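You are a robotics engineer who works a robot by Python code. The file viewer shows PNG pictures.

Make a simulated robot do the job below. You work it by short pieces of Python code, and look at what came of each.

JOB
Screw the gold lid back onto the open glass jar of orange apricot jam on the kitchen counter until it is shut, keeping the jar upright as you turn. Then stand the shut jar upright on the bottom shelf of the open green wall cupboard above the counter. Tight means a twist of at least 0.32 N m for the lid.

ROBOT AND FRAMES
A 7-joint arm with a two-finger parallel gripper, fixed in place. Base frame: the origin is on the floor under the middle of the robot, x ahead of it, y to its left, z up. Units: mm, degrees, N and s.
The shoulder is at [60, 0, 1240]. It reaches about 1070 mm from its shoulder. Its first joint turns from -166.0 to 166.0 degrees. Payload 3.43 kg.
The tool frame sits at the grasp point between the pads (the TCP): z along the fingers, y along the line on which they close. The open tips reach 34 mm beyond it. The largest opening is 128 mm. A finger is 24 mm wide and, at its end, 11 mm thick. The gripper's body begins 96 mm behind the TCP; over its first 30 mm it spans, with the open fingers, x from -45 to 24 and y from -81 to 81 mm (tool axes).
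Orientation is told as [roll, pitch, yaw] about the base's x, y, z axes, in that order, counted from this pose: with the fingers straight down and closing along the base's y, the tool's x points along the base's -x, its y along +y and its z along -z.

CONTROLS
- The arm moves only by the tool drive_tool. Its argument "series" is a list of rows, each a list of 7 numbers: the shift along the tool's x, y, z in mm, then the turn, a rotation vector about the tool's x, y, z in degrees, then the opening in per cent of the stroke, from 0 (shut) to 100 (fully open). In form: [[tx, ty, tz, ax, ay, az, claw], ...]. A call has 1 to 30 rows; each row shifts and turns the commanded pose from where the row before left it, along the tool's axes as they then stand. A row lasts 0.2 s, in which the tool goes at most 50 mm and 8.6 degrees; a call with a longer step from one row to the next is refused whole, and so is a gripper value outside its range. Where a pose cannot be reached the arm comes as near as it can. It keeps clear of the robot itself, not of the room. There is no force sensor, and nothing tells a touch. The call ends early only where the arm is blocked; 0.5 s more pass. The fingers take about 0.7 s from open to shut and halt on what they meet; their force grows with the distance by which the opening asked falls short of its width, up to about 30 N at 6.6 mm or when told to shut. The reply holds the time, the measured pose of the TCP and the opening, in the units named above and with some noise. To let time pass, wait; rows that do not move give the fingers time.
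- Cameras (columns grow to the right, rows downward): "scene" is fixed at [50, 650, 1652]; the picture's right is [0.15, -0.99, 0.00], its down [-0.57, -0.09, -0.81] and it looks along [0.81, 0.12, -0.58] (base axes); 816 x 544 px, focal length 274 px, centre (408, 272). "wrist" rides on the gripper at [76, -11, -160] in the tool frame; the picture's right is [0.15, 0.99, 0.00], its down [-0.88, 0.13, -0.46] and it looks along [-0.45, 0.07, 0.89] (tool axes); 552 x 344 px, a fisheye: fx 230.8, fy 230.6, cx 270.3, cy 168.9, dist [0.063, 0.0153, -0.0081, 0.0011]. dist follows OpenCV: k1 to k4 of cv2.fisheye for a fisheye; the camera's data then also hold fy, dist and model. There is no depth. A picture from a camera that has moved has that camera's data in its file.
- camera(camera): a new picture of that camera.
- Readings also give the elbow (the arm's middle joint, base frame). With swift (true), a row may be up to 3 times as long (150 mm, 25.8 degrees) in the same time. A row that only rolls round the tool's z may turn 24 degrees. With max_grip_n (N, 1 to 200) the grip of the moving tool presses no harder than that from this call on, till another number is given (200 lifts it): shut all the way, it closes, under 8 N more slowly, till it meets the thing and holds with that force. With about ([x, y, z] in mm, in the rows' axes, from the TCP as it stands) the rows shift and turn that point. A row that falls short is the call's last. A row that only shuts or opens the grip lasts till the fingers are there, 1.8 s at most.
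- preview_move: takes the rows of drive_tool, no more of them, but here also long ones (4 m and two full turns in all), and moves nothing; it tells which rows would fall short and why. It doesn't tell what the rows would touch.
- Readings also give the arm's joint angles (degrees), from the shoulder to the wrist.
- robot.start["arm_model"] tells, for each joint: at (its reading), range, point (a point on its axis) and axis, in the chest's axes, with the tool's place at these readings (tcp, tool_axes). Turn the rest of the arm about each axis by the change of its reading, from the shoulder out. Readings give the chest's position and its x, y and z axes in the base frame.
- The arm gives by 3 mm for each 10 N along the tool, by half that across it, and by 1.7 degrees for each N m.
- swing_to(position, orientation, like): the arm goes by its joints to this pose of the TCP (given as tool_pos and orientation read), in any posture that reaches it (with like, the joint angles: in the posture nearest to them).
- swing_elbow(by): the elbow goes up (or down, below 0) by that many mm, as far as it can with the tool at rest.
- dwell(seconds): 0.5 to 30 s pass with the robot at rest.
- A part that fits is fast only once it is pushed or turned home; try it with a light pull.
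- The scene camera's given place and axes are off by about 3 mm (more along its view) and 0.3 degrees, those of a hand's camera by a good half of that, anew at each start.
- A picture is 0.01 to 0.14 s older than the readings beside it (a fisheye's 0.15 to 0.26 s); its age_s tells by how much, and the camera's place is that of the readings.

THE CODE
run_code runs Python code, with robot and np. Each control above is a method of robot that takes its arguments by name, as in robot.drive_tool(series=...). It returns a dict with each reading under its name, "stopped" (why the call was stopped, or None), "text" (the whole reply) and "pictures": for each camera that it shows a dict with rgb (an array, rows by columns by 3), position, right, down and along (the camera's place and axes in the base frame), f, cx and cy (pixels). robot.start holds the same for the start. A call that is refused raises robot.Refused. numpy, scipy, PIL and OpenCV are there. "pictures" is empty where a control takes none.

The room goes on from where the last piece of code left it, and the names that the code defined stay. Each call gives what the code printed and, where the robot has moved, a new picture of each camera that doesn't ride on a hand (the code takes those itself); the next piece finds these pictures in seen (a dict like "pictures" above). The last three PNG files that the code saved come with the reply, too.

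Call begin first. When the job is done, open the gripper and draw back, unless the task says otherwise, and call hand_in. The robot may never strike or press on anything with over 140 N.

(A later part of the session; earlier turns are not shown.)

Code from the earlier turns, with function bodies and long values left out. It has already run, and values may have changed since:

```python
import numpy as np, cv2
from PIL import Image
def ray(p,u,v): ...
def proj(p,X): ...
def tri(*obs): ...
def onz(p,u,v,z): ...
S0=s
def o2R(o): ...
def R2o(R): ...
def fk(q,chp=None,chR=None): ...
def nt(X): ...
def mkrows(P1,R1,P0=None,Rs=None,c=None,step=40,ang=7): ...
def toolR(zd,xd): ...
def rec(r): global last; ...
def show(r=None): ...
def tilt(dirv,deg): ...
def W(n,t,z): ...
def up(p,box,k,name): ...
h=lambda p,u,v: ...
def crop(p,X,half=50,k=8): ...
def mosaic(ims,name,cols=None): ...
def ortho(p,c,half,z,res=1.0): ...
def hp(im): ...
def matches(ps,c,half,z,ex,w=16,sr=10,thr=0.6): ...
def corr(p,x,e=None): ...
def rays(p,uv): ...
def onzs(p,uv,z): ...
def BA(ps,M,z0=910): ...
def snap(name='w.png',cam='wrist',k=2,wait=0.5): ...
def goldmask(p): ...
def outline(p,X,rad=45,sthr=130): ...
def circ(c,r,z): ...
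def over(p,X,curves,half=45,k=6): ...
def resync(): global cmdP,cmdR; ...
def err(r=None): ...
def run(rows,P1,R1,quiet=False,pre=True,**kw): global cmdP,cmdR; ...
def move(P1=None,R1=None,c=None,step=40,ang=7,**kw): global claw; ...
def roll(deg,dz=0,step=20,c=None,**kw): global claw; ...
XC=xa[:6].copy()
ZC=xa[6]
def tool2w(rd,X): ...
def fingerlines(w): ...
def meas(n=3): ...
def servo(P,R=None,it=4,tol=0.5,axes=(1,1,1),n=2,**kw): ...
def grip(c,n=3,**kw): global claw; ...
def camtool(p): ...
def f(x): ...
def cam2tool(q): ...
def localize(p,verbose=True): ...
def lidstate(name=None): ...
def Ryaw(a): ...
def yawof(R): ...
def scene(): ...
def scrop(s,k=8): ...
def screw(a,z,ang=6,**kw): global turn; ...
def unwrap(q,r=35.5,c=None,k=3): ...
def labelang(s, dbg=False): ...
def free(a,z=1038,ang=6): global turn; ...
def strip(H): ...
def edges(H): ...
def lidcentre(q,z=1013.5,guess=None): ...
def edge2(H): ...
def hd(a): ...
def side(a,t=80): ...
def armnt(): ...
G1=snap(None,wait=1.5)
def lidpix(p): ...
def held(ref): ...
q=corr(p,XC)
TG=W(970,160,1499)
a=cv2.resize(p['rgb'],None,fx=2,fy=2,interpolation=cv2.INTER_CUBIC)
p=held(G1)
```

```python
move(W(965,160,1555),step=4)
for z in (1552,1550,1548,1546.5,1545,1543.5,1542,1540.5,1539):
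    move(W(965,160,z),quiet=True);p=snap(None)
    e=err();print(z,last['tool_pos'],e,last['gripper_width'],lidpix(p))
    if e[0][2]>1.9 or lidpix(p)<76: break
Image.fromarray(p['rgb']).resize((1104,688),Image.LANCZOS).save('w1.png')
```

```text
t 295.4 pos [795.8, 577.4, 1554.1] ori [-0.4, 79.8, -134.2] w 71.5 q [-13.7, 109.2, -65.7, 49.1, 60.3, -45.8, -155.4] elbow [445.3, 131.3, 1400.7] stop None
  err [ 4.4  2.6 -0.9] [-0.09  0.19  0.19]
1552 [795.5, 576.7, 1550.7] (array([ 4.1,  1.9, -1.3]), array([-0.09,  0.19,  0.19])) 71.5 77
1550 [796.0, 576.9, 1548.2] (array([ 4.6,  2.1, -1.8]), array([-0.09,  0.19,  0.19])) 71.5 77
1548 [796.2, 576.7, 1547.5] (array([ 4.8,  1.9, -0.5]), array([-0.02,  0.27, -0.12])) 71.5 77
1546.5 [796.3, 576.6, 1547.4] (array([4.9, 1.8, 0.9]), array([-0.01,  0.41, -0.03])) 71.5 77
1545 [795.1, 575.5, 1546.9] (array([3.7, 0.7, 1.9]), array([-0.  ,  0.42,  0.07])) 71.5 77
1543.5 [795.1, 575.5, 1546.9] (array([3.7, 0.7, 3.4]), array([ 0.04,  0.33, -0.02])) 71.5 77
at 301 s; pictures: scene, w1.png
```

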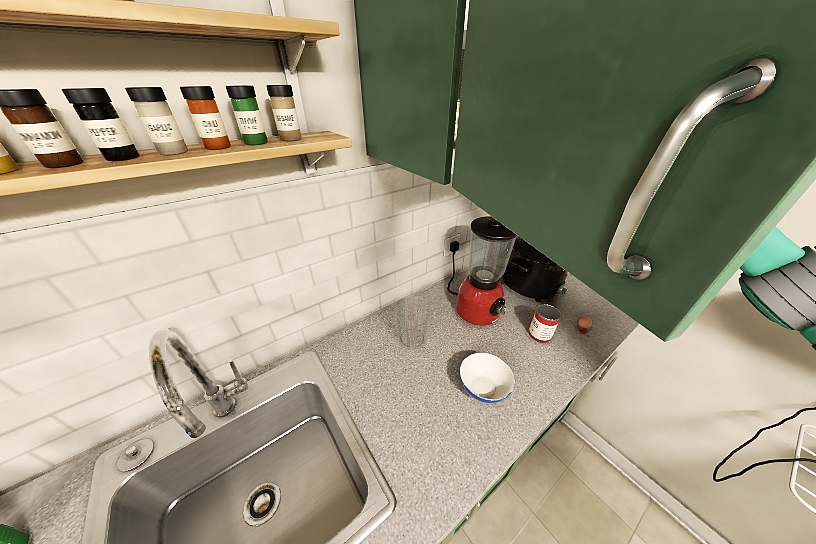

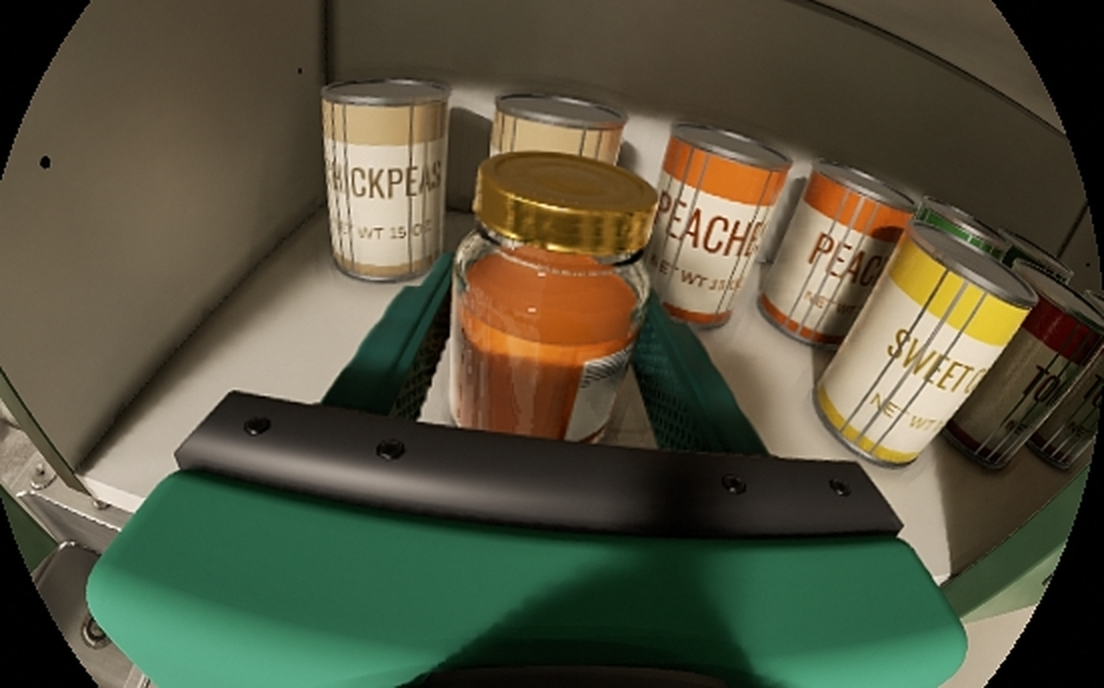

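```python
move(W(965,160,1546.5),quiet=True)
grip(62,3);grip(75,2);grip(90,2)
F0=snap('w2.png')
move(W(880,160,1556),step=10);armnt()
move(W(770,160,1575),step=20,c=100);armnt()
F1=snap('w1.png',wait=2)
q=corr(F1,XC);JF=np.array([795.5,576,1498.5])
over(q,JF+[0,0,50],[(circ(JF,30.1,JF[2]+104.5),(0,0,255)),(circ(JF,35,JF[2]+2),(255,0,0))],60,8).save('z.png')
```

```text
t 302.7 pos [795.8, 578.1, 1544.3] ori [-1.6, 79.8, -135.5] w 79.3 q [-13.2, 108.4, -65.8, 50.6, 59.2, -45.6, -154.0] elbow [446.5, 130.2, 1390.7] stop None
  err [ 4.4  3.3 -2.2] [0.06 0.34 0.08]
t 303.5 pos [795.7, 578.0, 1544.6] ori [0.2, 79.6, -133.6] w 96.5 q [-13.3, 108.5, -65.9, 50.3, 59.5, -45.8, -154.6] elbow [445.1, 127.5, 1393.9] stop None
  err [ 4.3  3.2 -1.9] [-0.31  0.25  0.2 ]
t 304.3 pos [796.4, 576.9, 1544.8] ori [-0.1, 79.6, -134.1] w 115.3 q [-13.2, 108.5, -65.8, 50.4, 59.5, -45.8, -154.5] elbow [447.4, 129.2, 1393.6] stop None
  err [ 5.   2.1 -1.7] [-0.28  0.29 -0.  ]
t 307.1 pos [734.4, 517.2, 1555.4] ori [-0.4, 79.8, -134.3] w 115.3 q [-0.5, 108.9, -63.8, 73.4, 56.6, -52.8, -141.2] elbow [468.2, 40.0, 1398.9] stop None
  err [ 2.6  2.9 -0.6] [-0.09  0.19  0.09]
   elbow [ 355.   303.  1398.2] wrist [ 645.4  139.1 1595.8]
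t 308.7 pos [658.5, 438.6, 1576.2] ori [-1.1, 79.9, -134.8] w 127.9 q [11.7, 110.7, -57.7, 92.4, 58.8, -60.3, -132.9] elbow [458.4, -45.5, 1411.8] stop None
  err [4.  2.6 1.2] [0.06 0.21 0.28]
   elbow [ 287.6  358.8 1414.4] wrist [ 535.   139.2 1616.3]
at 311 s; pictures: scene, w2.png, w1.png, z.png
```

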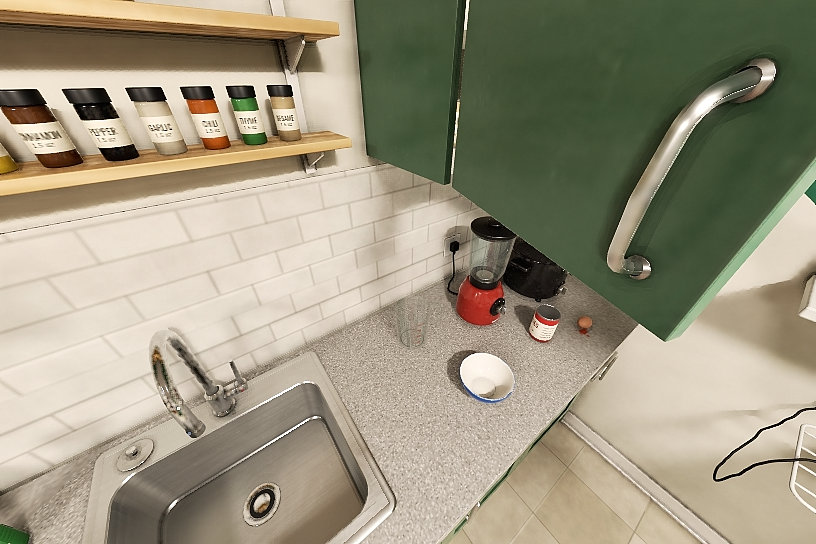

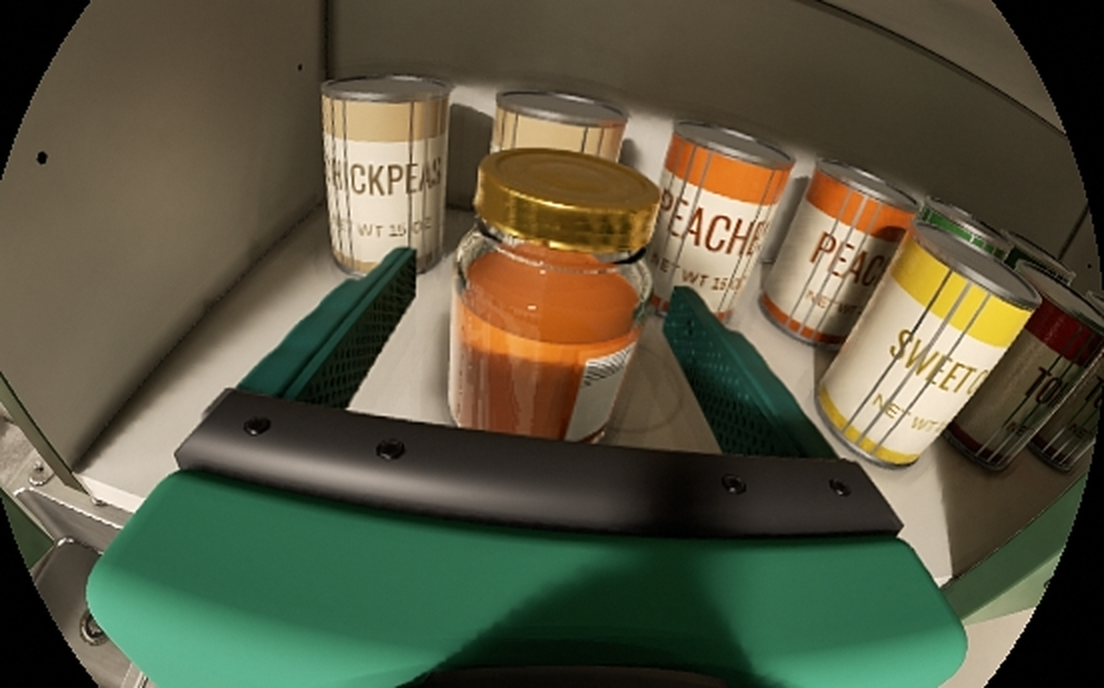

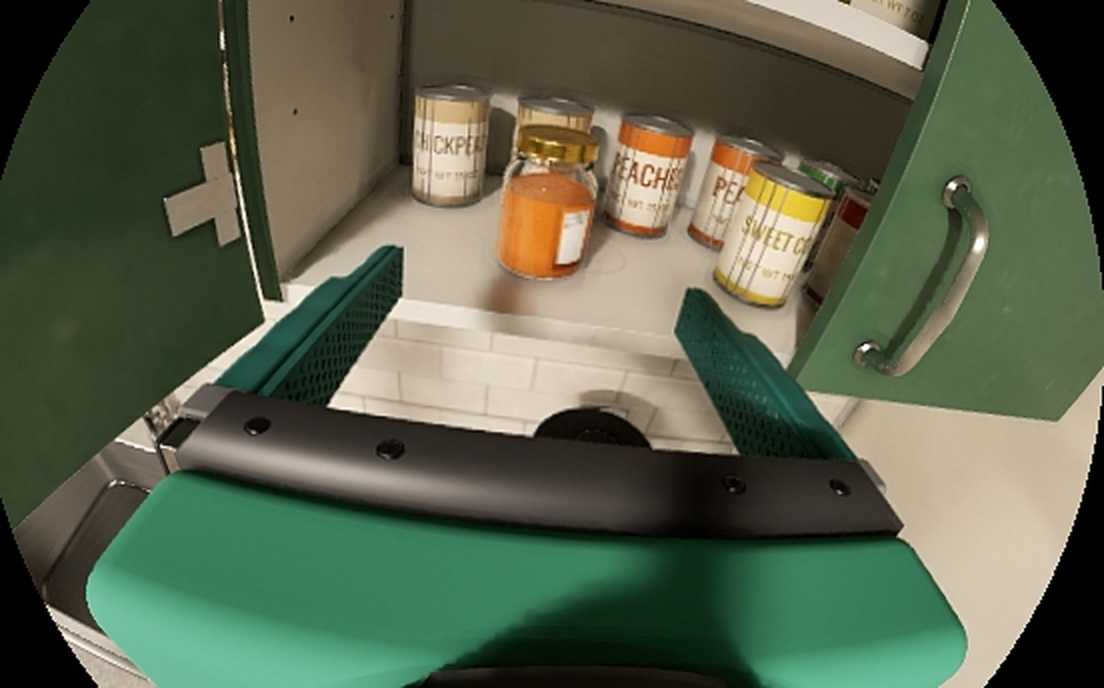

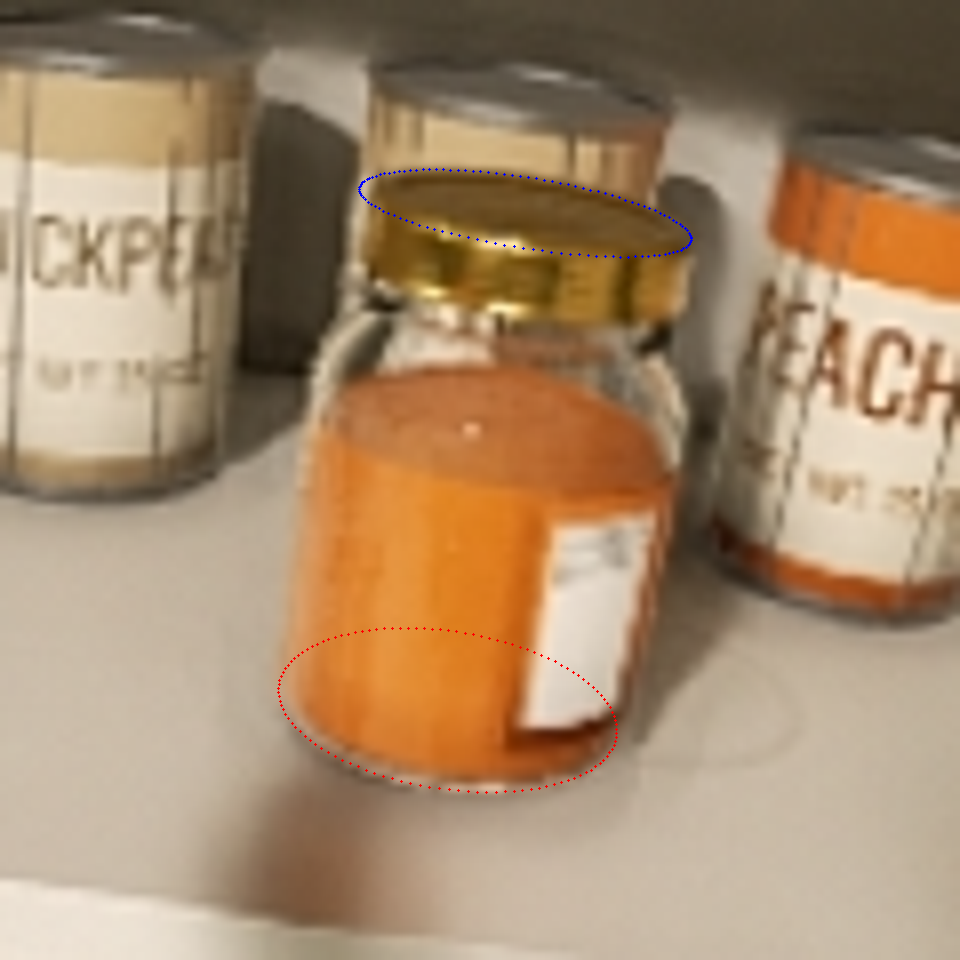

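```python
move(W(700,190,1580),step=20)
F2=snap('w1.png',wait=3)
s=scene()
mosaic([Image.fromarray(x['rgb']).crop((370,190,690,520)).resize((800,825),Image.BICUBIC) for x in (S0,s)],'m.png')
```

```text
t 311.9 pos [631.6, 364.5, 1579.3] ori [-0.7, 79.9, -134.6] w 127.9 q [20.8, 109.3, -51.7, 101.5, 63.0, -63.1, -132.9] elbow [448.5, -112.5, 1405.0] stop None
  err [ 4.8 -0.6 -0.7] [0.01 0.16 0.09]
at 315 s; pictures: scene, w1.png, m.png
```

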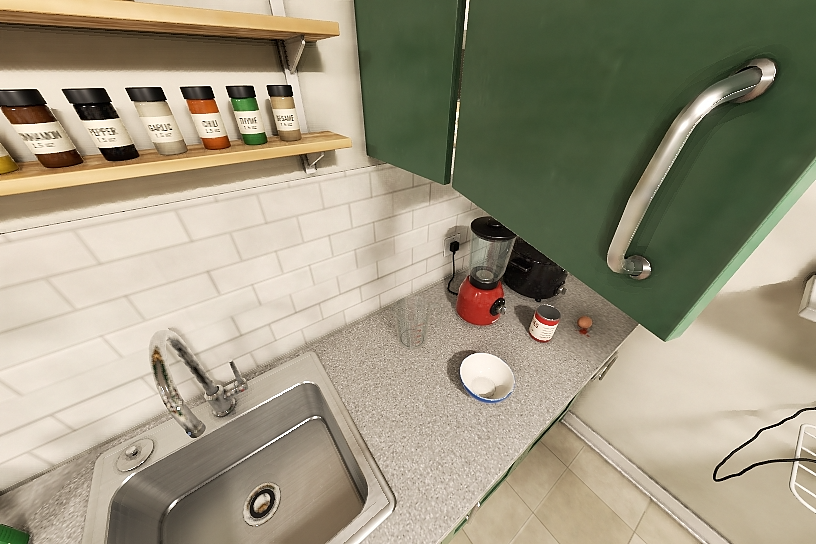

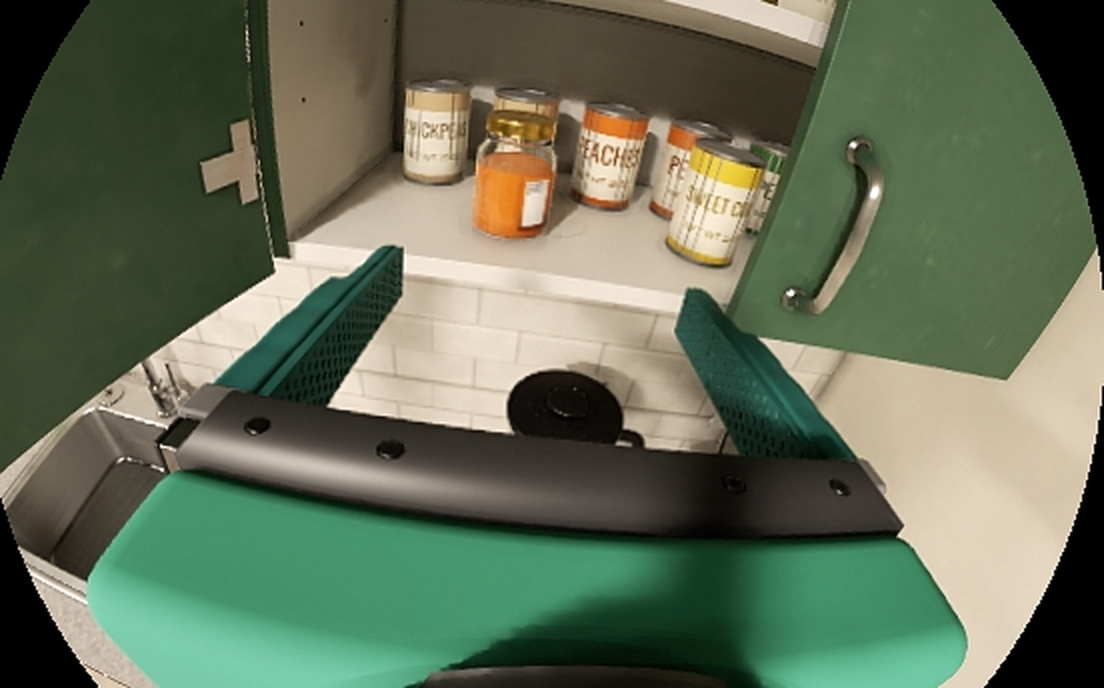

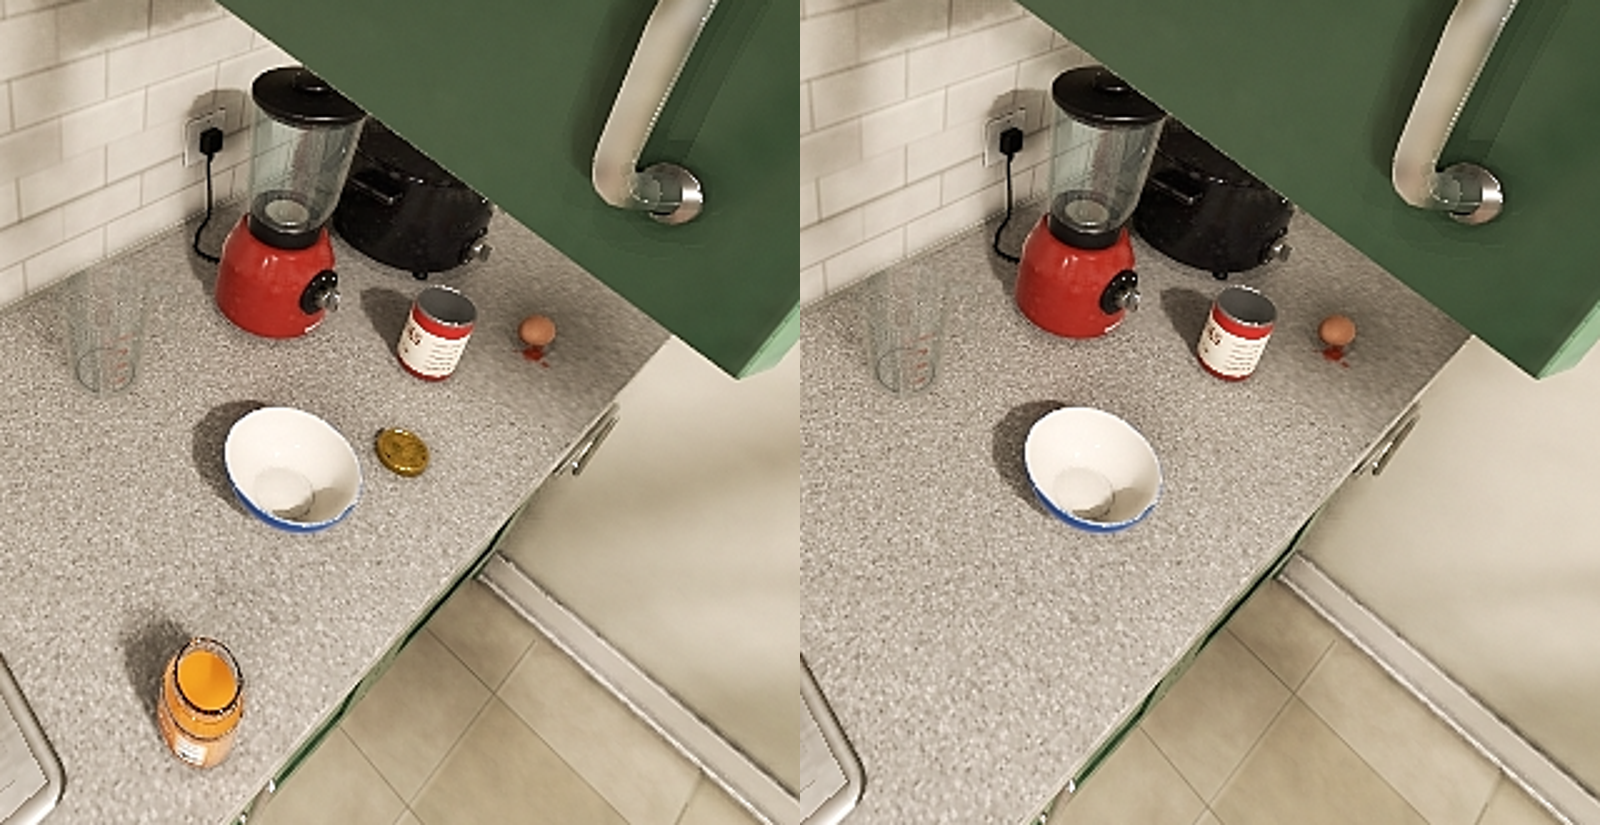

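Request:
hand_in()

```text
Handed in.
```

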